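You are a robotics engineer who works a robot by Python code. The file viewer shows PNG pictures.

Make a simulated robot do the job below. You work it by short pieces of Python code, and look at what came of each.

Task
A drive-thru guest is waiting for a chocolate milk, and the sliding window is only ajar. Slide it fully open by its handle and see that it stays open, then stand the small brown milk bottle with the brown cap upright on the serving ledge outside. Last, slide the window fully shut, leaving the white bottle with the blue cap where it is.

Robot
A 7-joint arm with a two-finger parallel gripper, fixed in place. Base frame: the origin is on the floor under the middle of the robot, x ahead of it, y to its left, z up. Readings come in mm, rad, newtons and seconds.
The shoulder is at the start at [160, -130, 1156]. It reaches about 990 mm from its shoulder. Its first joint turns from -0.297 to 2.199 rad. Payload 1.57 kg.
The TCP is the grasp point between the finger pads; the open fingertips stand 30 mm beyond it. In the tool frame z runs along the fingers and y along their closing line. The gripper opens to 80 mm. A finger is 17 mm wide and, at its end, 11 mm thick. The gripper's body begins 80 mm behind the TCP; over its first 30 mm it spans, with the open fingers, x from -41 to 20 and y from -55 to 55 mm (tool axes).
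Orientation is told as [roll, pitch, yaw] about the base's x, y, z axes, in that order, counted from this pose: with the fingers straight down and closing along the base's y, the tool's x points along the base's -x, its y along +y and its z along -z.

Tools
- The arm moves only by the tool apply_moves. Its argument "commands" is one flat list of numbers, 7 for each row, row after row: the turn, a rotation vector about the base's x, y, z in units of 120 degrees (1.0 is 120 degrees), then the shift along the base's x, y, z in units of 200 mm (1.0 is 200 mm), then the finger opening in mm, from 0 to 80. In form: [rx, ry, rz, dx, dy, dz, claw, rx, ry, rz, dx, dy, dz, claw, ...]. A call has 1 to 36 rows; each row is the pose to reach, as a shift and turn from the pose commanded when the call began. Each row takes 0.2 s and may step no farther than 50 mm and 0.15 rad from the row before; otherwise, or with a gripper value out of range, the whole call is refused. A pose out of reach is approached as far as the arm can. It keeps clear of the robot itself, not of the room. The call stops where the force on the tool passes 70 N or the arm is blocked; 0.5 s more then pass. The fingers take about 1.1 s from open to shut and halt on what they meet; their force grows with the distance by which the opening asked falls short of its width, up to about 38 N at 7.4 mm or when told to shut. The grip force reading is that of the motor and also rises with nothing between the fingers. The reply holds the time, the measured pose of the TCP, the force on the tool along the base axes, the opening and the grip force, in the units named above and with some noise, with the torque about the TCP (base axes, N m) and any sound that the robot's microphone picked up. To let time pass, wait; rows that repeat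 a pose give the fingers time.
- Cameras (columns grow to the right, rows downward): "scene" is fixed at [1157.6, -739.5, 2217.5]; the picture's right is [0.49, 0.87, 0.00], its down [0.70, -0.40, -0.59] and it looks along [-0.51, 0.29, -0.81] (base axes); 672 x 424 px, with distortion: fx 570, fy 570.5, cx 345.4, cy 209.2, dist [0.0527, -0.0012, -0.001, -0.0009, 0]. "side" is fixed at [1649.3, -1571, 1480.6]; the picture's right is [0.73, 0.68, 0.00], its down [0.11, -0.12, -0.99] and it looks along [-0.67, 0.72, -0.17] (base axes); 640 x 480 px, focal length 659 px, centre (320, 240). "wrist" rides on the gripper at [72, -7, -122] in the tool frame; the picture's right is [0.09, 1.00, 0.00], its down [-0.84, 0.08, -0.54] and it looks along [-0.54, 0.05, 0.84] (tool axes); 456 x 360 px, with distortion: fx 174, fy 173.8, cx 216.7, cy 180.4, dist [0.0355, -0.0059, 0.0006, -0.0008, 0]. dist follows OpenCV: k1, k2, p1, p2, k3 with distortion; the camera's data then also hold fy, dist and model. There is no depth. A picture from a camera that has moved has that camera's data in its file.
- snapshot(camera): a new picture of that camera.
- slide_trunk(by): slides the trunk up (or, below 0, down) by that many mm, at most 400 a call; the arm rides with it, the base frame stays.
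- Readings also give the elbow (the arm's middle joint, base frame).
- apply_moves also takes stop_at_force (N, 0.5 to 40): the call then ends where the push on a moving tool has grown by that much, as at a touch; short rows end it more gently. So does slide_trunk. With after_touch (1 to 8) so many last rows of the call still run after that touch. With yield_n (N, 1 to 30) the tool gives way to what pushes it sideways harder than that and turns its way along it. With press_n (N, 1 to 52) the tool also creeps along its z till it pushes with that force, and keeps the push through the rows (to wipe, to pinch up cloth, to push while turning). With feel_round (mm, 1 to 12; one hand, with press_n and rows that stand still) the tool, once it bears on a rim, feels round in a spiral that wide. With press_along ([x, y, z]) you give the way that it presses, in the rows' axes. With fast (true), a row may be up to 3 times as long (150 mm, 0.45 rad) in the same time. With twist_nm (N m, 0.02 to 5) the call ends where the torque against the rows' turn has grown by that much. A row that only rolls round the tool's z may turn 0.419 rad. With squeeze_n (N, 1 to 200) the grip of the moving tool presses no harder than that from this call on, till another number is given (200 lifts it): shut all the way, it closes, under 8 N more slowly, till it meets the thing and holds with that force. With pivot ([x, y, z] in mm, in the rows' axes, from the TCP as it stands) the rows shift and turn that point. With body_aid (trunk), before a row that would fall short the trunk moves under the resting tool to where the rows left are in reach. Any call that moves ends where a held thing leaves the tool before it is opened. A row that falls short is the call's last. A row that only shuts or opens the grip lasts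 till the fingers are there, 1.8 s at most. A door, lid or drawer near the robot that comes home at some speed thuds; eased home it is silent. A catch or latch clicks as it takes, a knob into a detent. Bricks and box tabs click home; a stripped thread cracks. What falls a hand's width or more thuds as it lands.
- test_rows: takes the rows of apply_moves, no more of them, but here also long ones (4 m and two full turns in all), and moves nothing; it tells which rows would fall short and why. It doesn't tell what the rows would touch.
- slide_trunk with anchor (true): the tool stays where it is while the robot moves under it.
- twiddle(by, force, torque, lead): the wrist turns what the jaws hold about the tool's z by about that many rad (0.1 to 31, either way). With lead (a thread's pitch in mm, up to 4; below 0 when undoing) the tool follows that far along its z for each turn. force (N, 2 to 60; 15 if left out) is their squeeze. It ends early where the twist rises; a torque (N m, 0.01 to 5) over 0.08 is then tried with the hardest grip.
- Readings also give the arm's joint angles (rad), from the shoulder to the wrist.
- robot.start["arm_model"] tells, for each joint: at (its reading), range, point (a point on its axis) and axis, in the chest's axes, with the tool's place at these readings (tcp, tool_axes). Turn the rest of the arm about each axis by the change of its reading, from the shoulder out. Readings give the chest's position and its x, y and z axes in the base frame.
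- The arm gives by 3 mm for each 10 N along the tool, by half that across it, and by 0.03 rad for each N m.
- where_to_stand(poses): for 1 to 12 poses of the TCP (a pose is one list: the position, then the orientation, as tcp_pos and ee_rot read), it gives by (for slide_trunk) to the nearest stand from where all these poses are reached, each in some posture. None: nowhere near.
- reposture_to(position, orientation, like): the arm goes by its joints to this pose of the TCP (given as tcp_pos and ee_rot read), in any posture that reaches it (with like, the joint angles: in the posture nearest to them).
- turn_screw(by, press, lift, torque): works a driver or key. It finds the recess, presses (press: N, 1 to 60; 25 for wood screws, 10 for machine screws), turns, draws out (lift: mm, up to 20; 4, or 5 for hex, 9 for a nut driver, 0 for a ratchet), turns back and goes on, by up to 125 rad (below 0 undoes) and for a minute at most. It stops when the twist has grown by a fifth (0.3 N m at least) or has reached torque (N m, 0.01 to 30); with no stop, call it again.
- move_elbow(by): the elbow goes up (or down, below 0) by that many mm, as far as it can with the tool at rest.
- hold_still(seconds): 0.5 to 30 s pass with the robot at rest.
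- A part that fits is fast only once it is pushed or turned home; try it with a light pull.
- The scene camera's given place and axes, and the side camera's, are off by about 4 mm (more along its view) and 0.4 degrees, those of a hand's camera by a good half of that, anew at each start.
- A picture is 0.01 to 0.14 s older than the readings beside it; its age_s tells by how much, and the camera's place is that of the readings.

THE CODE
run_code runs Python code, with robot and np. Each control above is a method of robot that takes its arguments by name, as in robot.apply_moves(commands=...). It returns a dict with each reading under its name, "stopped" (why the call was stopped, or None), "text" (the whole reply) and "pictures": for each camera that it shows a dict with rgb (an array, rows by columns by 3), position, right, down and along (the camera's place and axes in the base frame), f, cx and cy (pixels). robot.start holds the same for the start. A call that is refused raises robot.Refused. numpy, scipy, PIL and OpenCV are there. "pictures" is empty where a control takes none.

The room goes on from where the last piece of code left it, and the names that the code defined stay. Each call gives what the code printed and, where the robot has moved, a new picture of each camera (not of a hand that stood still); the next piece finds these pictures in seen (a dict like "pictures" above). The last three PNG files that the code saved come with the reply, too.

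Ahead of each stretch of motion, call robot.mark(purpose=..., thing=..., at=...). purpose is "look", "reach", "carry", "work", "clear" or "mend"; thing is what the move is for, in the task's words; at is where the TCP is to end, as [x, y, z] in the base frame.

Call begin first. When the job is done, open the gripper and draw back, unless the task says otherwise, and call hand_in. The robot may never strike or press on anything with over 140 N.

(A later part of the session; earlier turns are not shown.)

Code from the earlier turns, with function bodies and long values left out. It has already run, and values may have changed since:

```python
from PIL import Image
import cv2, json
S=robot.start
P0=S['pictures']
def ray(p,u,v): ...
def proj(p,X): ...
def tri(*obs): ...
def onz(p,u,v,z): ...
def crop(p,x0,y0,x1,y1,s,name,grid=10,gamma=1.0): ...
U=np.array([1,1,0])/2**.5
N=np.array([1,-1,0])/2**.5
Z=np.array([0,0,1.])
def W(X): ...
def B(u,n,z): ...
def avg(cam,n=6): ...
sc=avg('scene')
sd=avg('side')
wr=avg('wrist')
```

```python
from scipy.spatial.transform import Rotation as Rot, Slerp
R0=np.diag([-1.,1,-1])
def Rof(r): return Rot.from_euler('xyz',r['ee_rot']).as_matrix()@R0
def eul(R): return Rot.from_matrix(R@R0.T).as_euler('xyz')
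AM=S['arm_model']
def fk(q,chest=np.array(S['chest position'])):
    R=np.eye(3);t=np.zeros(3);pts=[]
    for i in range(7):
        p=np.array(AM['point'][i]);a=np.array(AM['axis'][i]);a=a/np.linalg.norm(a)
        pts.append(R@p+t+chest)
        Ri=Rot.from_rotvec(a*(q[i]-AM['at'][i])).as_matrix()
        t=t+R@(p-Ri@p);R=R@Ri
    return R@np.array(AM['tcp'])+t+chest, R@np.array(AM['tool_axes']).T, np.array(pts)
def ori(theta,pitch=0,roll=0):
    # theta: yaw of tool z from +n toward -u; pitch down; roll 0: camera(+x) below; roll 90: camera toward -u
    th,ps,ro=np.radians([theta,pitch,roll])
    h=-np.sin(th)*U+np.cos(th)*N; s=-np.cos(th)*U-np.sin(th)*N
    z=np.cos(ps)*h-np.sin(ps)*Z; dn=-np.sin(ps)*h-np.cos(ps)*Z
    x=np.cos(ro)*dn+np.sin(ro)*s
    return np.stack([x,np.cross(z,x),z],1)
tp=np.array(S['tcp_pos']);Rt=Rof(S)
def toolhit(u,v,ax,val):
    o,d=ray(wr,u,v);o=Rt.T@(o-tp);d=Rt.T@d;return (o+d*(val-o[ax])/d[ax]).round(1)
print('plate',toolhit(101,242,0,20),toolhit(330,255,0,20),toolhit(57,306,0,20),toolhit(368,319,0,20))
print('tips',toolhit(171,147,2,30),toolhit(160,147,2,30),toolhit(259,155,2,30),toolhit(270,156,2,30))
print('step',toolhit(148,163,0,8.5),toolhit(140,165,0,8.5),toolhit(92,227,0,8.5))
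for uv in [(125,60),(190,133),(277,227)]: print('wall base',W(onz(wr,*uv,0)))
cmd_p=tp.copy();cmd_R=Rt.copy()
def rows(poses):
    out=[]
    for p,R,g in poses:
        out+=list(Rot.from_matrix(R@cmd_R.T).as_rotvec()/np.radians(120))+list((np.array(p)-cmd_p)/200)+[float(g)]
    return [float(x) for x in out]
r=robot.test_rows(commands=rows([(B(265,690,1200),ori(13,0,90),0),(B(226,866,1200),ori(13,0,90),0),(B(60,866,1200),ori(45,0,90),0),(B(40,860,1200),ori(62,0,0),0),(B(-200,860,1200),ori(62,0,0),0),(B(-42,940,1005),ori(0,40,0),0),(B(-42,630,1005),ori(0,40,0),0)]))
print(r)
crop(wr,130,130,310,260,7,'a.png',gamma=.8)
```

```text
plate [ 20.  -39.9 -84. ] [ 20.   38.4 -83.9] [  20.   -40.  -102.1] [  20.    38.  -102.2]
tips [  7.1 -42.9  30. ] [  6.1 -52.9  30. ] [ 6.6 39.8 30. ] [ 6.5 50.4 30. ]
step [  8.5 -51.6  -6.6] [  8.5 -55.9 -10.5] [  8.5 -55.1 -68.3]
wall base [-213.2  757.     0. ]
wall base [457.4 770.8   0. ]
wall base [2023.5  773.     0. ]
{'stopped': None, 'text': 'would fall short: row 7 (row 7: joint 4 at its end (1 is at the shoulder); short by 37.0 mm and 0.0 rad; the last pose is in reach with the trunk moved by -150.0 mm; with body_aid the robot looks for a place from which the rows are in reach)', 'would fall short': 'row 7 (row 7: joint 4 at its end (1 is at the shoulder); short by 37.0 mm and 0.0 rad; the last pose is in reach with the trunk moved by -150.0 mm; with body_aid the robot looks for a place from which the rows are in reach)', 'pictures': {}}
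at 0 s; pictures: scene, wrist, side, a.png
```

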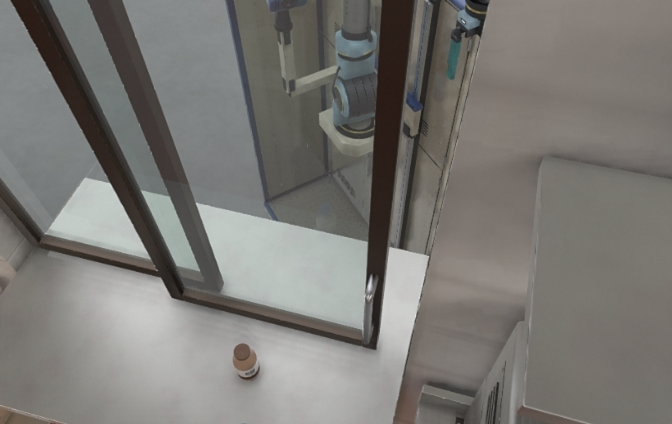

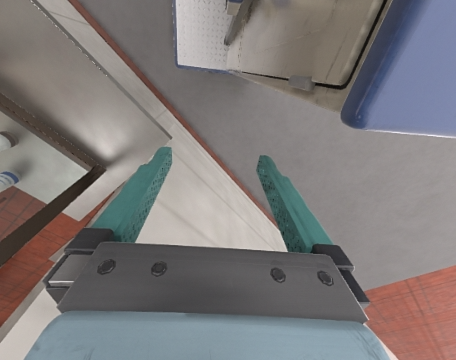

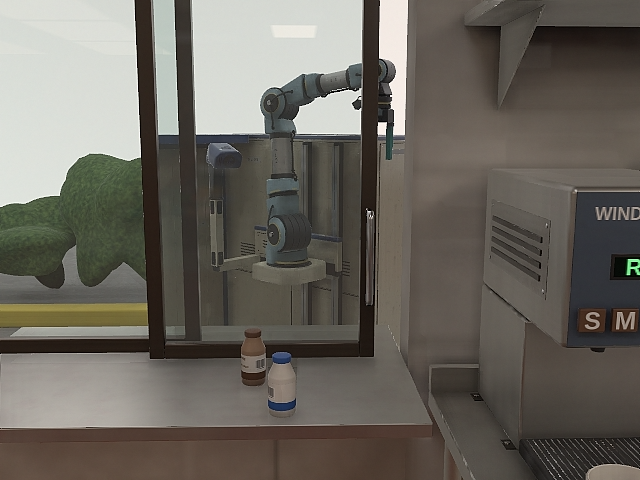

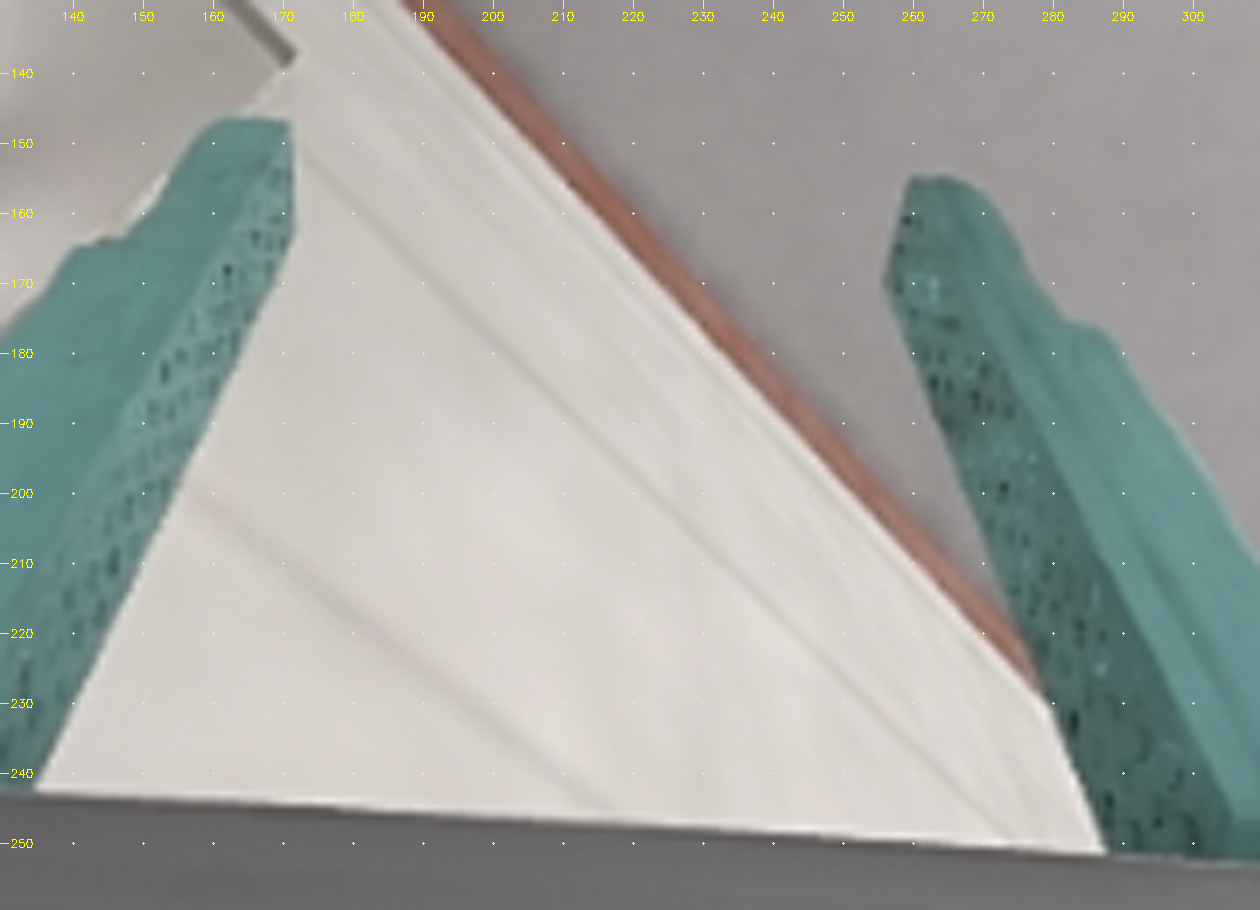

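```python
from scipy.optimize import least_squares
RG=np.array(AM['range'])
def ik(p,R,q0,w=1.0,wq=None):
    wq=np.ones(7) if wq is None else np.array(wq)
    def f(q):
        a,b,_=fk(q)
        return np.r_[a-p,300*Rot.from_matrix(b@R.T).as_rotvec(),w*wq*(q-q0)]
    s=least_squares(f,np.clip(q0,RG[:,0]+1e-3,RG[:,1]-1e-3),bounds=(RG[:,0],RG[:,1]))
    return s.x,np.linalg.norm(s.fun[:6])
keys=[((265,690,1200),(13,0,90)),((226,866,1200),(13,0,90)),((60,866,1200),(45,0,90)),((40,860,1200),(62,25,0)),((-200,860,1200),(62,25,0)),((-42,940,1005),(62,30,0)),((-42,640,1005),(62,30,0)),((0,780,1200),(-25,25,0)),((250,780,1200),(-25,25,0))]
for seed in ([.2,.2,0,2.0,-.8,-1.0,-.9],[.2,.2,0,2.0,.8,-1.0,.9],[.2,.2,0,2.0,2.2,1.0,-1],[.2,.2,0,2.0,-2.2,1.0,1]):
    q=np.array(seed);print('seed',seed)
    for p,o in keys:
        q,e=ik(B(*p),ori(*o),q);pts=fk(q)[2]
        print(p,o,q.round(2),round(e,1),'elbow',W(pts[3]),'wrist',W(pts[5]))
```

```text
seed [0.2, 0.2, 0, 2.0, -0.8, -1.0, -0.9]
(265, 690, 1200) (13, 0, 90) [-0.01  0.44  0.05  2.25  1.1  -1.37 -1.98] 0.0 elbow [ 169.3  346.9 1503.9] wrist [ 315.6  470.8 1200. ]
(226, 866, 1200) (13, 0, 90) [ 0.21  0.62 -0.06  1.88  0.87 -1.09 -2.02] 0.0 elbow [ 162.2  428.3 1461.4] wrist [ 276.6  646.8 1200. ]
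(60, 866, 1200) (45, 0, 90) [ 0.32  0.67 -0.12  1.77  1.29 -1.25 -2.21] 0.0 elbow [ 141.7  457.6 1447. ] wrist [ 219.1  706.9 1200. ]
(40, 860, 1200) (62, 25, 0) [ 0.42  0.64 -0.04  1.5   1.9  -1.21 -1.09] 0.0 elbow [ 117.   459.3 1454.6] wrist [ 220.1  764.3 1295.1]
(-200, 860, 1200) (62, 25, 0) [ 0.74  0.57 -0.17  1.63  1.71 -0.81 -1.11] 0.0 elbow [  25.9  455.4 1472.8] wrist [ -19.9  764.3 1295.1]
(-42, 940, 1005) (62, 30, 0) [ 0.58  1.03 -0.07  1.29  1.84 -0.96 -0.99] 0.0 elbow [  93.2  561.6 1330.7] wrist [ 130.1  848.6 1117.5]
(-42, 640, 1005) (62, 30, 0) [ 0.47  0.61 -0.01  2.36  1.49 -1.02 -0.19] 0.0 elbow [ 102.   454.3 1463.1] wrist [ 130.1  548.6 1117.5]
(0, 780, 1200) (-25, 25, 0) [ 0.81  0.26 -0.27  2.16 -1.19 -0.75  0.79] 0.0 elbow [   6.2  344.1 1535. ] wrist [ -86.1  595.1 1295. ]
(250, 780, 1200) (-25, 25, 0) [ 0.12  0.29 -0.36  2.13 -0.37 -0.43  0.38] 0.0 elbow [ 102.3  331.3 1531.1] wrist [ 163.9  595.1 1295.1]
seed [0.2, 0.2, 0, 2.0, 0.8, -1.0, 0.9]
(265, 690, 1200) (13, 0, 90) [-0.23  0.45 -0.21  2.25  1.13 -1.28 -1.93] 0.0 elbow [ 193.6  320.3 1502.6] wrist [ 315.6  470.8 1200. ]
(226, 866, 1200) (13, 0, 90) [ 0.03  0.64 -0.3   1.88  0.9  -1.   -1.94] 0.0 elbow [ 196.6  408.9 1457.2] wrist [ 276.6  646.8 1200. ]
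(60, 866, 1200) (45, 0, 90) [ 0.16  0.7  -0.34  1.77  1.36 -1.14 -2.18] 0.0 elbow [ 176.9  444.2 1441.5] wrist [ 219.1  706.9 1200. ]
(40, 860, 1200) (62, 25, 0) [ 0.27  0.66 -0.27  1.5   2.01 -1.11 -1.14] 0.0 elbow [ 148.5  448.8 1451.5] wrist [ 220.1  764.3 1295.1]
(-200, 860, 1200) (62, 25, 0) [ 0.58  0.6  -0.4   1.63  1.82 -0.7  -1.14] 0.0 elbow [  59.5  459.1 1467.4] wrist [ -19.9  764.3 1295.1]
(-42, 940, 1005) (62, 30, 0) [ 0.47  1.04 -0.26  1.29  1.99 -0.87 -1.03] 0.0 elbow [ 124.4  556.1 1326.2] wrist [ 130.1  848.6 1117.5]
(-42, 640, 1005) (62, 30, 0) [ 0.3   0.62 -0.21  2.36  1.51 -0.91 -0.18] 0.0 elbow [ 138.2  442.6 1460.7] wrist [ 130.1  548.6 1117.5]
(0, 780, 1200) (-25, 25, 0) [ 0.65  0.28 -0.46  2.16 -1.19 -0.8   0.82] 0.0 elbow [  23.5  349.5 1533.3] wrist [ -86.1  595.1 1295. ]
(250, 780, 1200) (-25, 25, 0) [-0.02  0.31 -0.52  2.13 -0.45 -0.45  0.49] 0.0 elbow [ 118.7  326.  1528.9] wrist [ 163.9  595.1 1295.1]
seed [0.2, 0.2, 0, 2.0, 2.2, 1.0, -1]
(265, 690, 1200) (13, 0, 90) [-0.26  0.45 -0.25  2.25  1.13 -1.27 -1.93] 0.0 elbow [ 196.9  316.7 1502.2] wrist [ 315.6  470.8 1200. ]
(226, 866, 1200) (13, 0, 90) [ 0.01  0.64 -0.33  1.88  0.91 -0.99 -1.92] 0.0 elbow [ 201.1  406.4 1456.2] wrist [ 276.6  646.8 1200. ]
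(60, 866, 1200) (45, 0, 90) [ 0.14  0.7  -0.37  1.77  1.37 -1.13 -2.18] 0.0 elbow [ 181.4  442.5 1440.4] wrist [ 219.1  706.9 1200. ]
(40, 860, 1200) (62, 25, 0) [ 0.25  0.66 -0.3   1.5   2.03 -1.1  -1.14] 0.0 elbow [ 152.5  447.6 1450.8] wrist [ 220.1  764.3 1295.1]
(-200, 860, 1200) (62, 25, 0) [ 0.56  0.61 -0.43  1.63  1.84 -0.69 -1.14] 0.0 elbow [  63.7  459.7 1466.4] wrist [ -19.9  764.3 1295.1]
(-42, 940, 1005) (62, 30, 0) [ 0.46  1.05 -0.28  1.29  2.01 -0.86 -1.04] 0.0 elbow [ 128.1  555.4 1325.3] wrist [ 130.1  848.6 1117.5]
(-42, 640, 1005) (62, 30, 0) [ 0.28  0.63 -0.23  2.36  1.52 -0.9  -0.18] 0.0 elbow [ 142.7  441.1 1460.1] wrist [ 130.1  548.6 1117.5]
(0, 780, 1200) (-25, 25, 0) [ 0.63  0.28 -0.49  2.16 -1.19 -0.8   0.82] 0.0 elbow [  25.7  350.2 1533. ] wrist [ -86.1  595.1 1295. ]
(250, 780, 1200) (-25, 25, 0) [-0.03  0.31 -0.54  2.13 -0.46 -0.45  0.5 ] 0.0 elbow [ 120.9  325.4 1528.5] wrist [ 163.9  595.1 1295.1]
seed [0.2, 0.2, 0, 2.0, -2.2, 1.0, 1]
(265, 690, 1200) (13, 0, 90) [ 0.01  0.44  0.07  2.25 -2.04  1.38  1.16] 0.0 elbow [ 167.3  349.3 1503.8] wrist [ 315.6  470.8 1199.9]
(226, 866, 1200) (13, 0, 90) [ 0.23  0.62 -0.04  1.88 -2.27  1.1   1.11] 0.0 elbow [ 159.3  430.1 1461.4] wrist [ 276.6  646.8 1199.9]
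(60, 866, 1200) (45, 0, 90) [ 0.34  0.67 -0.1   1.77 -1.86  1.26  0.93] 0.0 elbow [ 138.6  458.8 1447.1] wrist [ 219.1  706.9 1199.9]
(40, 860, 1200) (62, 25, 0) [ 0.43  0.64 -0.01  1.5  -1.26  1.22  2.05] 0.0 elbow [ 114.1  460.3 1454.6] wrist [ 220.1  764.3 1295. ]
(-200, 860, 1200) (62, 25, 0) [ 0.75  0.57 -0.15  1.63 -1.44  0.82  2.04] 0.0 elbow [  22.9  455.1 1473. ] wrist [ -19.9  764.3 1295. ]
(-42, 940, 1005) (62, 30, 0) [ 0.59  1.03 -0.05  1.29 -1.31  0.97  2.16] 0.0 elbow [  90.2  562.2 1330.8] wrist [ 130.1  848.6 1117.4]
(-42, 640, 1005) (62, 30, 0) [ 0.49  0.61  0.01  2.36 -1.65  1.03  2.95] 0.0 elbow [  98.7  455.4 1463.1] wrist [ 130.1  548.6 1117.4]
(0, 780, 1200) (-25, 25, 0) [ 2.12  0.76  1.44  2.16 -2.85  0.15  2.03] 0.0 elbow [-242.5  308.3 1444.7] wrist [ -86.1  595.1 1295. ]
(250, 780, 1200) (-25, 25, 0) [ 1.42  0.62  1.28  2.13 -2.45  0.57  2.03] 0.0 elbow [ -94.7  423.1 1475.7] wrist [ 163.9  595.1 1295. ]
at 0 s; pictures: none, as the robot has not moved
```

```python
q0=np.array(S['joint angles'])
p1=B(250,680,1200);R1=ori(10,0,90)
q1,e=ik(p1,R1,np.array([.2,.45,.25,2.25,1.05,-1.35,-2.0]));print(q1.round(2),e)
for t in np.linspace(0,1,11):
    a,b,pts=fk(q0+(q1-q0)*t);d=(p1-tp)/np.linalg.norm(p1-tp);v=a-tp
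    print(round(t,1),W(a),'tip',W(a+30*b[:,2]),'cam',W(a+b@[85,-7,-122]),'dev',round(np.linalg.norm(v-d*(v@d))))
```

```text
[ 0.19  0.41  0.24  2.34  1.01 -1.43 -1.97] 0.0007051699355600841
0.0 [ 290.3  320.9 1419.5] tip [ 290.3  320.9 1389.5] cam [ 225.2  265.8 1541.5] dev 1
0.1 [ 357.2  356.8 1383.8] tip [ 363.8  356.9 1354.5] cam [ 258.1  314.2 1486.4] dev 72
0.2 [ 415.6  394.7 1355.1] tip [ 428.2  395.8 1327.9] cam [ 292.7  359.3 1431.4] dev 135
0.3 [ 460.7  438.2 1331.4] tip [ 478.   441.7 1307.2] cam [ 324.3  403.3 1379.7] dev 184
0.4 [ 488.   488.3 1309.6] tip [ 508.4  495.7 1288.8] cam [ 346.8  447.5 1333.1] dev 216
0.5 [ 494.2  542.6 1287.2] tip [ 515.2  555.  1269.8] cam [ 354.6  491.1 1292. ] dev 227
0.6 [ 477.6  595.9 1263.2] tip [ 496.8  614.1 1248.9] cam [ 344.1  530.4 1257. ] dev 217
0.7 [ 439.3  641.8 1238.8] tip [ 454.2  665.2 1227.4] cam [ 315.4  559.8 1229.2] dev 184
0.8 [ 383.3  673.7 1217.4] tip [ 392.1  701.2 1209. ] cam [ 273.4  573.6 1210.7] dev 132
0.9 [ 317.1  687.  1203.2] tip [ 318.8  716.6 1198.5] cam [ 227.1  568.4 1203.3] dev 67
1.0 [ 250.  680. 1200.] tip [ 244.8  709.5 1200. ] cam [ 187.5  545.1 1207. ] dev 0
at 0 s; pictures: none, as the robot has not moved
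```

```python
def bez(q0,c1,c2,q1,t): return (1-t)**3*q0+3*(1-t)**2*t*c1+3*(1-t)*t*t*c2+t**3*q1
ts=np.linspace(0,1,17)
def cost(x):
    Q=np.array([bez(q0,x[:7],x[7:],q1,t) for t in ts]);F=[fk(q) for q in Q]
    Pp=np.array([f[0] for f in F]);dr=[Rot.from_matrix(F[i+1][1]@F[i][1].T).as_rotvec() for i in range(len(F)-1)]
    return np.r_[(np.diff(Q,axis=0)*[150,150,150,100,50,50,50]).ravel(),np.diff(Pp,axis=0).ravel(),100*np.ravel(dr)]
s=least_squares(cost,np.r_[q0+(q1-q0)/3,q0+2*(q1-q0)/3]);x=s.x
def ease(n,a=0.25):
    t=(np.arange(n)+.5)/n; v=np.minimum(1,np.minimum(t,1-t)/a); v=np.sin(v*np.pi/2); c=np.cumsum(v); return c/c[-1]
path=[]
for t in ease(24):
    q=bez(q0,x[:7],x[7:],q1,t);a,b,pts=fk(q);path.append((a,Rot.from_matrix(b).as_matrix(),80 if t<.35 else 0))
    print(round(t,2),q.round(2),W(a))
path[-1]=(p1,R1,0)
def steps(path):
    pp=[(cmd_p,cmd_R,0)]+list(path)
    return round(max(np.linalg.norm(pp[i+1][0]-pp[i][0]) for i in range(len(path))),1),round(max(Rot.from_matrix(pp[i+1][1]@pp[i][1].T).magnitude() for i in range(len(path))),3)
print(steps(path))
print(robot.test_rows(commands=rows(path))['text'])
for sg in (1,-1):
    print(sg,robot.test_rows(commands=rows(path+[(p1,R1@Rot.from_rotvec([0,0,sg*k*.4]).as_matrix(),0) for k in range(1,9)]))['text'])
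```

```text
0.01 [ 0.17 -0.26  0.38  1.67  0.1   1.7   0.21] [ 290.2  323.9 1418.1]
0.03 [ 0.18 -0.28  0.37  1.7   0.1   1.65  0.16] [ 290.   332.8 1414. ]
0.06 [ 0.21 -0.3   0.35  1.74  0.11  1.57  0.09] [ 289.7  346.8 1407.2]
0.1 [ 0.24 -0.33  0.33  1.79  0.12  1.47 -0.01] [ 289.4  364.9 1397.7]
0.14 [ 0.26 -0.35  0.31  1.86  0.14  1.34 -0.13] [ 289.3  385.6 1385.9]
0.19 [ 0.29 -0.37  0.28  1.93  0.16  1.21 -0.26] [ 289.7  407.2 1372.4]
0.25 [ 0.31 -0.38  0.26  2.    0.18  1.07 -0.38] [ 290.4  428.3 1358.4]
0.3 [ 0.32 -0.39  0.24  2.07  0.21  0.92 -0.51] [ 291.4  448.6 1344.1]
0.35 [ 0.33 -0.38  0.22  2.14  0.24  0.77 -0.64] [ 292.5  468.4 1329.8]
0.4 [ 0.34 -0.37  0.21  2.21  0.28  0.62 -0.76] [ 293.5  487.6 1315.8]
0.45 [ 0.34 -0.35  0.2   2.27  0.32  0.46 -0.88] [ 294.   506.4 1302.4]
0.5 [ 0.33 -0.33  0.19  2.32  0.36  0.3  -1.  ] [ 293.6  525.  1289.7]
0.55 [ 0.33 -0.29  0.18  2.37  0.41  0.14 -1.12] [ 292.2  543.5 1277.9]
0.6 [ 0.32 -0.25  0.18  2.41  0.46 -0.03 -1.23] [ 289.4  562.  1267.1]
0.65 [ 0.31 -0.2   0.18  2.44  0.51 -0.19 -1.34] [ 285.3  580.6 1257.3]
0.7 [ 0.29 -0.13  0.18  2.46  0.57 -0.37 -1.45] [ 279.9  599.  1248.5]
0.75 [ 0.28 -0.06  0.18  2.47  0.64 -0.54 -1.55] [ 273.5  617.1 1240.4]
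0.81 [ 0.26  0.01  0.19  2.47  0.7  -0.72 -1.65] [ 266.8  634.4 1233. ]
0.86 [ 0.24  0.1   0.2   2.46  0.78 -0.9  -1.74] [ 260.4  650.2 1225.8]
0.9 [ 0.22  0.19  0.21  2.43  0.85 -1.07 -1.82] [ 255.3  663.  1218.8]
0.94 [ 0.21  0.28  0.22  2.4   0.91 -1.22 -1.88] [ 252.   671.8 1211.9]
0.97 [ 0.2   0.35  0.23  2.37  0.96 -1.33 -1.93] [ 250.5  677.  1205.9]
0.99 [ 0.19  0.39  0.24  2.34  1.   -1.4  -1.96] [ 250.1  679.4 1201.6]
1.0 [ 0.19  0.41  0.24  2.34  1.01 -1.43 -1.97] [ 250.  680. 1200.]
(np.float64(25.4), 0.14)
would fall short: row 5, 6, 7, 8, 9, 10, 11, 12, 13, 14, 15, 16 (row 5: joint 1, 2 at its end (1 is at the shoulder); short by 11.0 mm and 0.052 rad; another posture of the arm reaches the last pose; with body_aid the robot looks for a place from which the rows are in reach)
1 would fall short: row 5, 6, 7, 8, 9, 10, 11, 12, 13, 14, 15, 16, 30, 31, 32 (row 5: joint 1, 2 at its end (1 is at the shoulder); short by 11.0 mm and 0.052 rad; another posture of the arm reaches the last pose; with body_aid the robot looks for a place from which the rows are in reach)
-1 would fall short: row 5, 6, 7, 8, 9, 10, 11, 12, 13, 14, 15, 16, 31, 32 (row 5: joint 1, 2 at its end (1 is at the shoulder); short by 11.0 mm and 0.052 rad; another posture of the arm reaches the last pose; with body_aid the robot looks for a place from which the rows are in reach)
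at 0 s; pictures: scene, wrist, side
```

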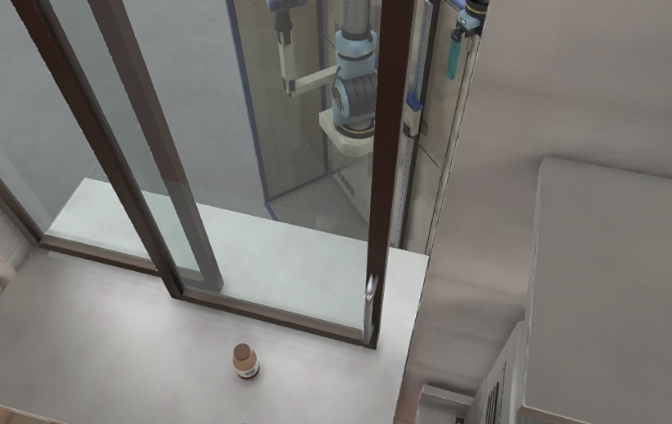

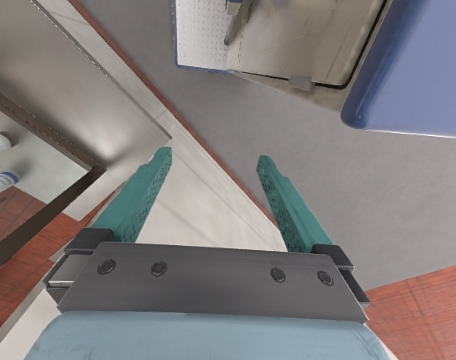

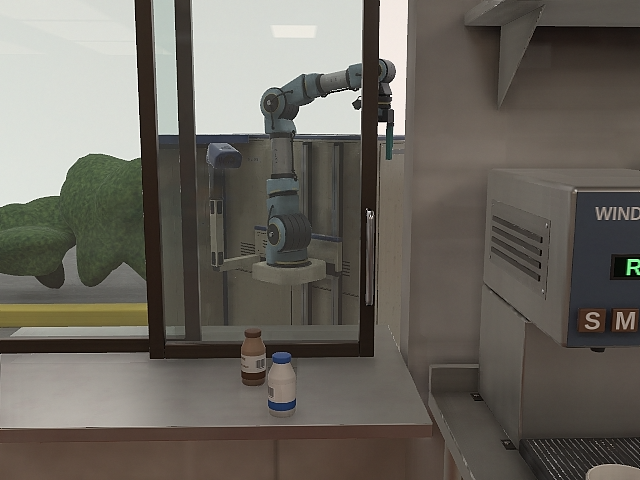

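```python
def cost2(x):
    Q=np.array([bez(q0,x[:7],x[7:],q1,t) for t in ts])
    return np.r_[cost(x),1500*np.maximum(0,(-0.258+0.42*ts)-Q[:,1]),1500*np.maximum(0,Q[:,3]-2.38)]
s=least_squares(cost2,x);x=s.x
path=[]
for t in ease(25):
    q=bez(q0,x[:7],x[7:],q1,t);a,b,pts=fk(q);path.append((a,Rot.from_matrix(b).as_matrix(),80 if t<.35 else 0))
    print(round(t,2),q.round(2),W(a))
path[-1]=(p1,R1,0)
print(steps(path))
print(robot.test_rows(commands=rows(path))['text'])
for sg in (1,-1):
    print(sg,robot.test_rows(commands=rows(path+[(p1,R1@Rot.from_rotvec([0,0,sg*k*.4]).as_matrix(),0) for k in range(1,12)]))['text'])
```

```text
0.01 [ 0.17 -0.25  0.38  1.67  0.1   1.71  0.21] [ 291.   324.7 1418.1]
0.02 [ 0.18 -0.24  0.37  1.67  0.1   1.69  0.17] [ 293.1  335.7 1413.8]
0.05 [ 0.2  -0.22  0.35  1.68  0.11  1.65  0.1 ] [ 296.1  353.  1406.1]
0.09 [ 0.22 -0.2   0.33  1.7   0.12  1.59  0.01] [ 299.9  375.1 1394.6]
0.13 [ 0.24 -0.18  0.31  1.73  0.13  1.51 -0.09] [ 304.   400.3 1379.3]
0.18 [ 0.26 -0.16  0.28  1.77  0.15  1.41 -0.21] [ 308.2  426.4 1361.2]
0.23 [ 0.28 -0.14  0.26  1.81  0.16  1.3  -0.33] [ 312.4  451.9 1341.6]
0.28 [ 0.3  -0.13  0.23  1.86  0.18  1.17 -0.45] [ 316.5  476.2 1321.5]
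0.33 [ 0.31 -0.11  0.21  1.92  0.21  1.04 -0.56] [ 320.4  499.3 1301.7]
0.38 [ 0.32 -0.09  0.2   1.97  0.23  0.89 -0.68] [ 324.   521.3 1282.6]
0.43 [ 0.32 -0.08  0.18  2.03  0.26  0.73 -0.8 ] [ 326.9  542.4 1265. ]
0.48 [ 0.32 -0.06  0.17  2.09  0.3   0.57 -0.91] [ 328.8  562.6 1249.1]
0.52 [ 0.32 -0.04  0.16  2.14  0.34  0.4  -1.03] [ 329.2  582.  1235.5]
0.57 [ 0.32 -0.02  0.15  2.2   0.38  0.22 -1.14] [ 327.7  600.5 1224.2]
0.62 [ 0.31  0.01  0.15  2.25  0.43  0.04 -1.25] [ 324.1  618.  1215.5]
0.67 [ 0.3   0.04  0.15  2.29  0.48 -0.15 -1.36] [ 318.   634.4 1209.1]
0.72 [ 0.29  0.07  0.15  2.33  0.54 -0.33 -1.46] [ 309.6  649.2 1205.1]
0.77 [ 0.28  0.11  0.16  2.35  0.61 -0.53 -1.56] [ 299.2  662.1 1202.9]
0.82 [ 0.26  0.16  0.17  2.37  0.68 -0.72 -1.65] [ 287.4  672.5 1202.3]
0.87 [ 0.24  0.21  0.18  2.38  0.75 -0.91 -1.74] [ 275.5  679.7 1202.5]
0.91 [ 0.23  0.27  0.2   2.38  0.83 -1.08 -1.82] [ 265.2  683.4 1202.7]
0.95 [ 0.21  0.32  0.22  2.37  0.9  -1.23 -1.88] [ 257.6  683.8 1202.4]
0.98 [ 0.2   0.37  0.23  2.35  0.96 -1.34 -1.93] [ 252.9  682.4 1201.5]
0.99 [ 0.19  0.4   0.24  2.34  0.99 -1.4  -1.96] [ 250.7  680.7 1200.4]
1.0 [ 0.19  0.41  0.24  2.34  1.01 -1.43 -1.97] [ 250.  680. 1200.]
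(np.float64(32.4), 0.152)
every row is in reach
1 every row is in reach
-1 would fall short: row 29, 30, 31, 32, 33, 34, 35, 36 (row 29: joint 1, 7 at its end (1 is at the shoulder); short by 2.0 mm and 0.489 rad; another posture of the arm reaches the last pose; with body_aid the robot looks for a place from which the rows are in reach)
at 0 s; pictures: scene, wrist, side
```

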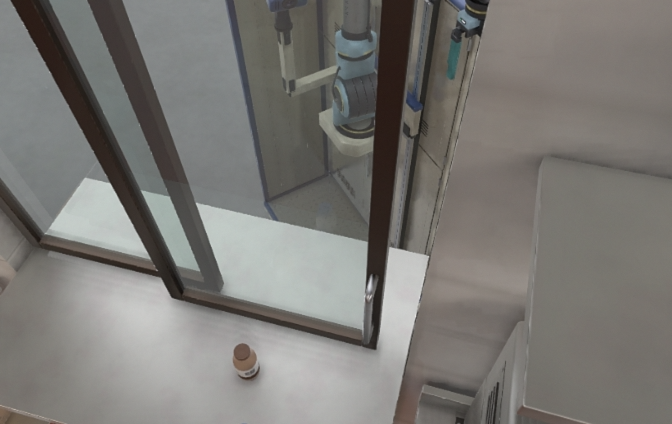

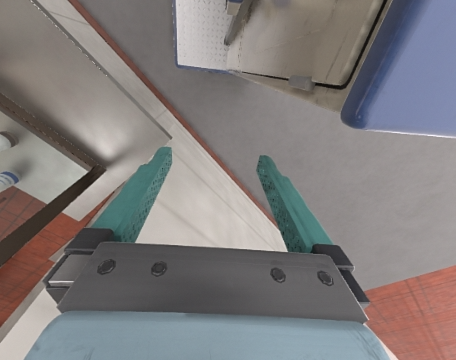

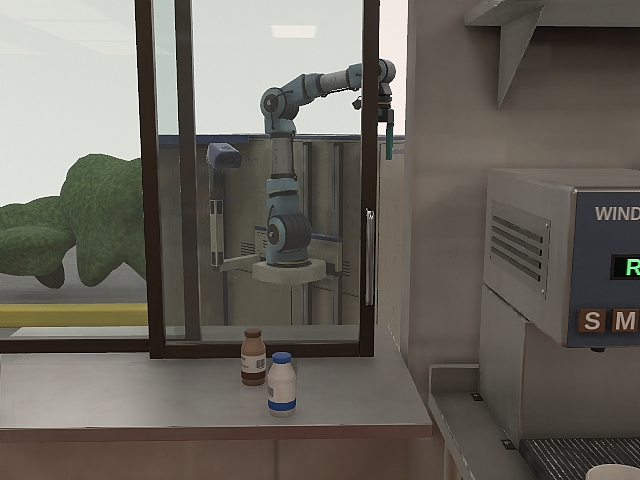

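```python
path=[]
for t in ease(27):
    q=bez(q0,x[:7],x[7:],q1,t);a,b,pts=fk(q);path.append((a,Rot.from_matrix(b).as_matrix(),80 if t<.35 else 0))
path[-1]=(p1,R1,0)
print(steps(path))
LOG=[]
def go(path,**kw):
    global cmd_p,cmd_R,last
    r=robot.apply_moves(commands=rows(path),**kw);last=r
    if r['stopped']: cmd_p=np.array(r['tcp_pos']);cmd_R=Rof(r)
    else: cmd_p=np.array(path[-1][0]);cmd_R=path[-1][1]
    f=np.array(r['contact_force'])
    print(r['text']);print('W tcp',W(r['tcp_pos']),'aim',W(path[-1][0]),'F(u,n,z)',W(f),'rot err',round(Rot.from_matrix(Rof(r)@path[-1][1].T).magnitude(),4),'stopped',r['stopped'])
    LOG.append(r);return r
A0=dict(sc=sc,sd=sd,wr=wr,r=S)
robot.mark(purpose='reach',thing='window handle',at=B(228,864,1200).tolist())
r=go(path)
A1=dict(sc=avg('scene'),sd=avg('side'),wr=avg('wrist'),r=r)
crop(A1['wr'],0,0,456,360,3,'a.png',grid=20,gamma=.7)
crop(A1['sd'],330,190,450,320,8,'b.png',gamma=.7)
crop(A1['sc'],350,120,470,320,6,'c.png',gamma=.7)
```

```text
(np.float64(30.1), 0.14)
time: 5.8
tcp_pos: [657.5, -303.6, 1200.9]
ee_rot: [-1.569, -0.002, 0.613]
contact_force: [0.0, 0.7, 0.6]
moment: [0.01, -0.05, -0.03]
grip_width: 0.3
gripper_force: 28.4
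joint angles: [-0.024, 0.393, 0.002, 2.34, 1.023, -1.349, -1.915]
elbow: [349.9, -123.9, 1511.4]
joints allow a turn about the tool's z of: [5.061, -1.047]
trunk travel left (down, up): [-731.0, 59.0]
chest position: [159.6, 0.6, 1155.7]
chest axes: [[1.0, 0.0, -0.0005], [0.0, 1.0, -0.0002], [0.0005, 0.0002, 1.0]]
W tcp [ 250.2  679.6 1200.9] aim [ 250.  680. 1200.] F(u,n,z) [ 0.5 -0.5  0.6] rot err 0.0034 stopped None
at 6 s; pictures: scene, wrist, side, a.png, b.png, c.png
```

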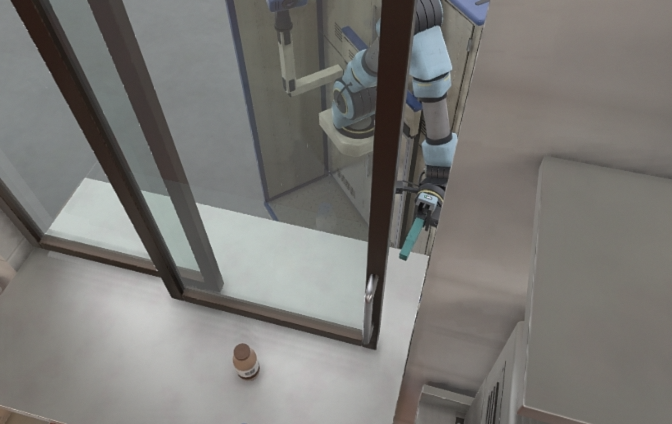

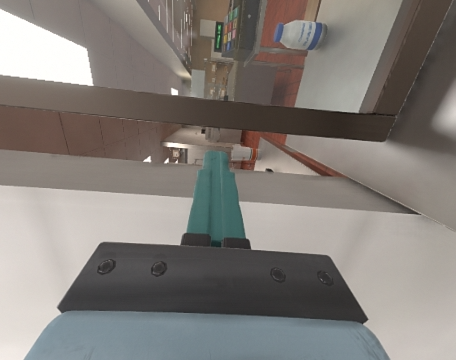

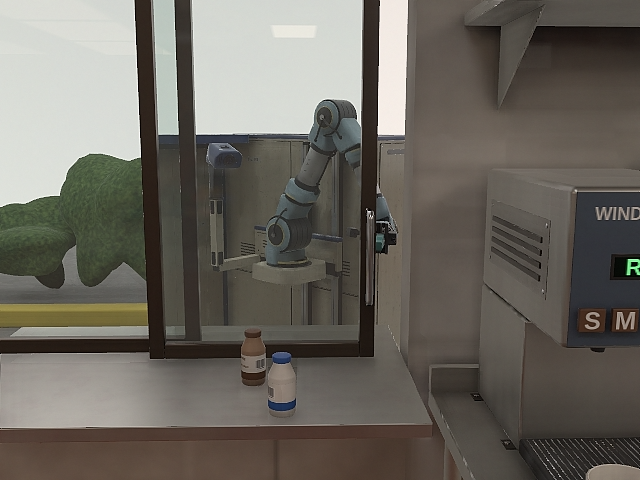

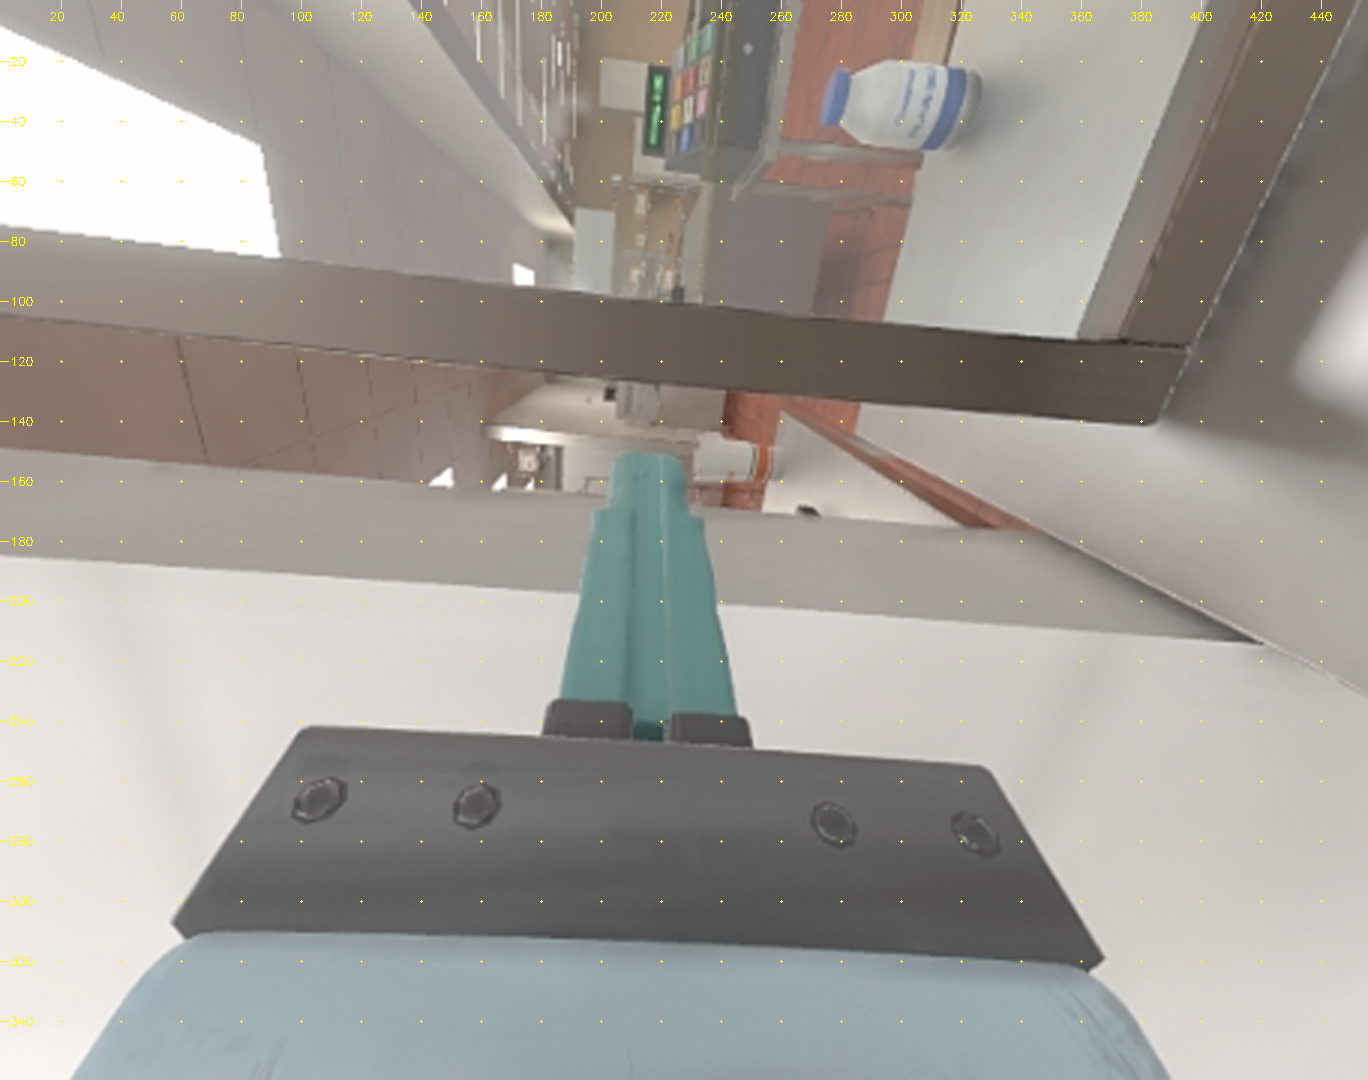

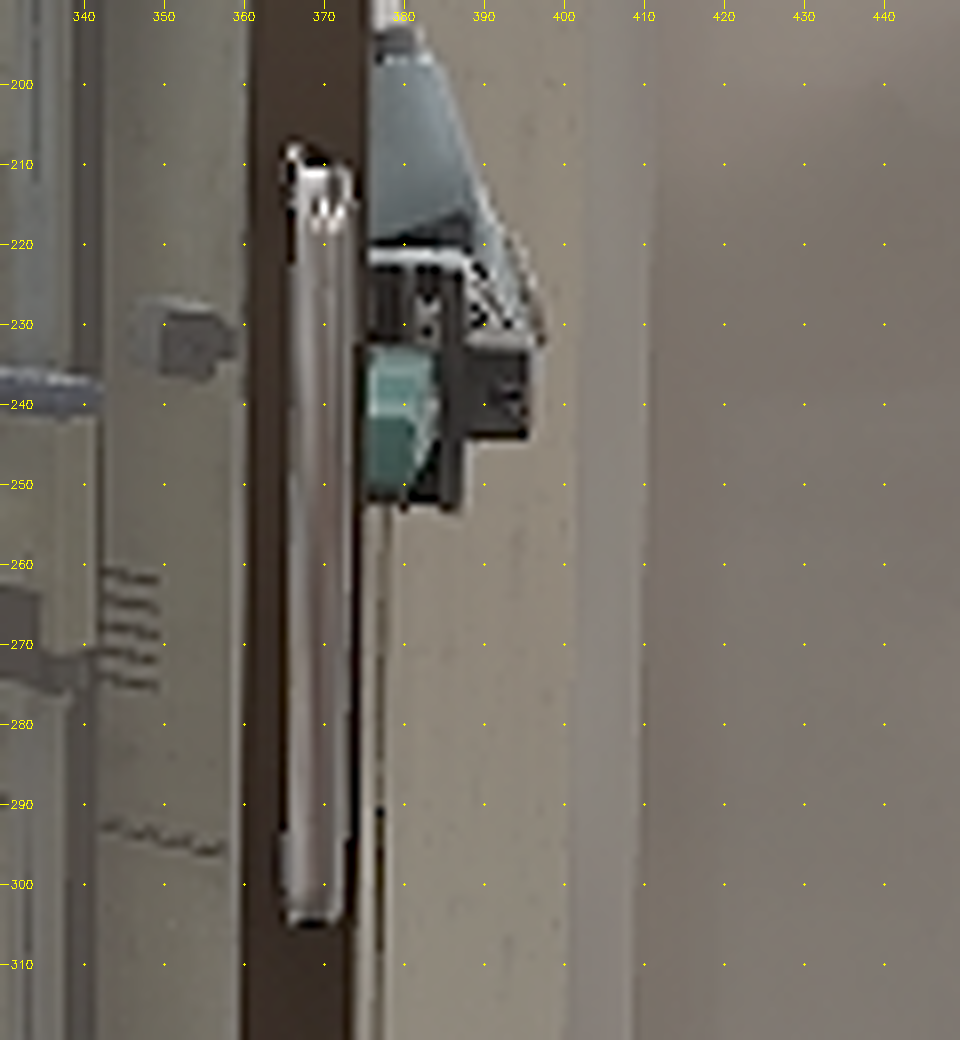

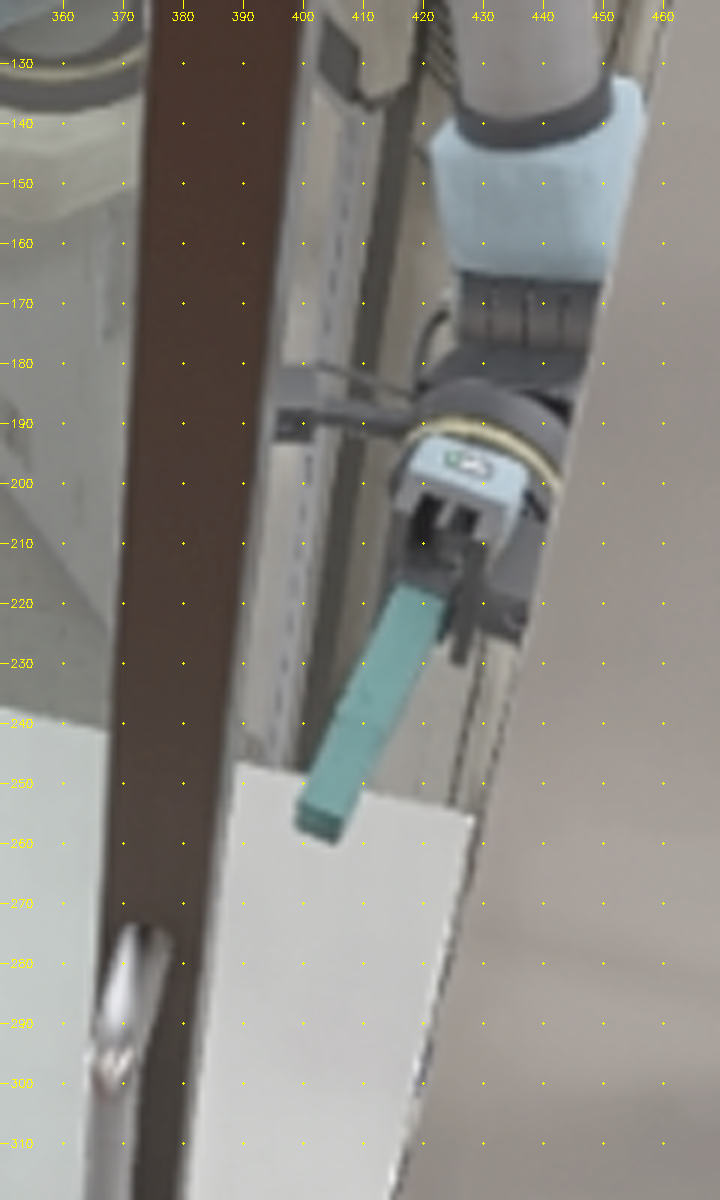

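```python
from scipy.ndimage import map_coordinates
def T(r,v): return np.array(r['tcp_pos'])+np.atleast_2d(v)@Rof(r).T
print('tip in scene',proj(A1['sc'],T(r,[[0,0,30],[8.5,11,30],[-8.5,11,30],[8.5,-11,30],[-8.5,-11,30]])).round(1))
print('tip in side',proj(A1['sd'],T(r,[[0,0,30],[8.5,11,30],[-8.5,11,30],[8.5,-11,30],[-8.5,-11,30],[-41,0,-80],[-41,0,-120],[-20,39,-84]])).round(1))
print('tip in wrist',proj(A1['wr'],T(r,[[8.5,0,30],[8.5,11,30],[8.5,-11,30]])).round(1))
print('cam',W(A1['wr']['position']),W(A0['wr']['position']),W(sc['position']),W(sd['position']))
def profile(p,n,z0,z1,u0,u1,thr=1.5):
    us=np.arange(u0,u1,.25);g=p['rgb'].astype(float).mean(2);acc=[]
    for z in np.linspace(z0,z1,60):
        px=proj(p,np.array([B(u,n,z) for u in us]));acc.append(map_coordinates(g,[px[:,1],px[:,0]],order=1))
    a=np.mean(acc,0);d=np.gradient(a,.25);ad=np.abs(d)
    from scipy.ndimage import gaussian_filter1d as gf
    ad=gf(ad,2)
    return [(float(us[i]),round(float(d[i]),1)) for i in range(1,len(us)-1) if ad[i]>thr and ad[i]>=ad[i-1] and ad[i]>ad[i+1]]
print('side n=822',profile(A0['sd'],822,1130,1270,170,320))
print('side n=868',profile(A0['sd'],868,1130,1270,170,320,.8))
print('side n=750',profile(A0['sd'],750,1130,1270,270,320,.8))
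print('scene n=822',profile(A0['sc'],822,1100,1330,170,320))
print('scene n=868',profile(A0['sc'],868,1140,1260,170,320))
print('wr n=797',profile(A1['wr'],797,1000,1150,170,250),profile(A1['wr'],797,1300,1500,170,250))
print('wr n=750',profile(A1['wr'],750,1020,1130,270,330),profile(A1['wr'],750,1280,1400,270,330))
print('wr n=870',profile(A1['wr'],870,1020,1130,270,330),profile(A1['wr'],870,1300,1500,270,330))
print('wr0 n=797',profile(A0['wr'],797,1000,1250,160,250))
print('jamb base outer',W(onz(A1['wr'],421,214,950)),'inner',W(onz(A1['wr'],347,176.5,950)),'sash',W(onz(A1['wr'],385,141.5,961)))
crop(A1['wr'],320,80,456,240,7,'a.png',gamma=.7)
crop(A1['sc'],355,230,425,310,14,'b.png',gamma=.7)
```

```text
tip in scene [[402.3 256.4]
 [398.2 257.6]
 [405.7 260.6]
 [398.9 252.1]
 [406.6 255.1]]
tip in side [[377.7 245.9]
 [374.2 250.2]
 [381.2 250.4]
 [374.3 241.3]
 [381.3 241.5]
 [396.  238.7]
 [396.4 236.2]
 [387.7 253.1]]
tip in wrist [[216.8 149.4]
 [228.6 150.4]
 [204.8 148.3]]
cam [ 200.5  549.1 1206.7] [ 235.3  276.1 1541.3] [ 295.6 1341.5 2217.5] [  55.4 2277.1 1480.6]
side n=822 [(188.5, 10.8), (191.75, -22.2), (195.25, 3.6), (201.75, -4.8), (204.5, 24.6), (211.0, -11.1), (214.75, 5.3), (217.25, -5.2), (219.25, 11.6), (222.25, -29.2), (225.75, 37.8), (230.0, -22.4), (233.0, 21.9), (235.75, -2.6), (285.25, -2.1), (305.0, -10.3)]
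side n=868 [(184.25, 11.9), (187.25, -22.8), (190.75, 3.6), (197.25, -5.3), (200.0, 27.6), (206.25, -11.4), (209.75, 4.9), (212.0, -4.7), (214.0, 12.2), (217.0, -30.0), (220.25, 40.1), (224.5, -23.7), (227.25, 23.9), (234.5, 1.0), (241.0, -0.9), (260.5, -1.0), (278.0, -2.2), (294.5, 1.3), (297.25, -10.8), (300.0, 1.6)]
side n=750 [(277.5, -1.0), (296.75, -2.0), (314.25, 1.4), (317.25, -9.2)]
scene n=822 [(192.5, -30.4), (197.5, 9.6), (203.75, -7.2), (209.5, -12.4), (229.0, 33.3), (297.25, -36.9)]
scene n=868 [(202.0, -19.6), (212.5, 6.0), (216.75, -18.7), (220.75, -6.0), (235.0, 38.5), (297.0, -38.3), (300.0, 7.6)]
wr n=797 [(193.25, -46.9), (227.25, 44.3)] [(170.75, 8.3), (179.75, 8.4), (189.25, 8.5), (192.25, -44.4), (195.75, -2.1), (198.0, 2.9), (207.0, 3.7), (224.5, -11.4), (226.0, 11.1)]
wr n=750 [(274.5, 2.9), (312.5, 28.3)] [(312.25, 35.2)]
wr n=870 [(276.75, 2.0), (278.0, 2.0), (286.75, 5.5), (297.25, 1.7), (303.0, -3.9), (308.5, -12.6), (312.75, 2.0)] [(307.25, 10.3)]
wr0 n=797 [(187.25, -28.2), (220.75, 30.1)]
jamb base outer [299.2 727.  950. ] inner [300.2 849.8 950. ] sash [227.2 799.2 961. ]
at 6 s; pictures: a.png, b.png
```

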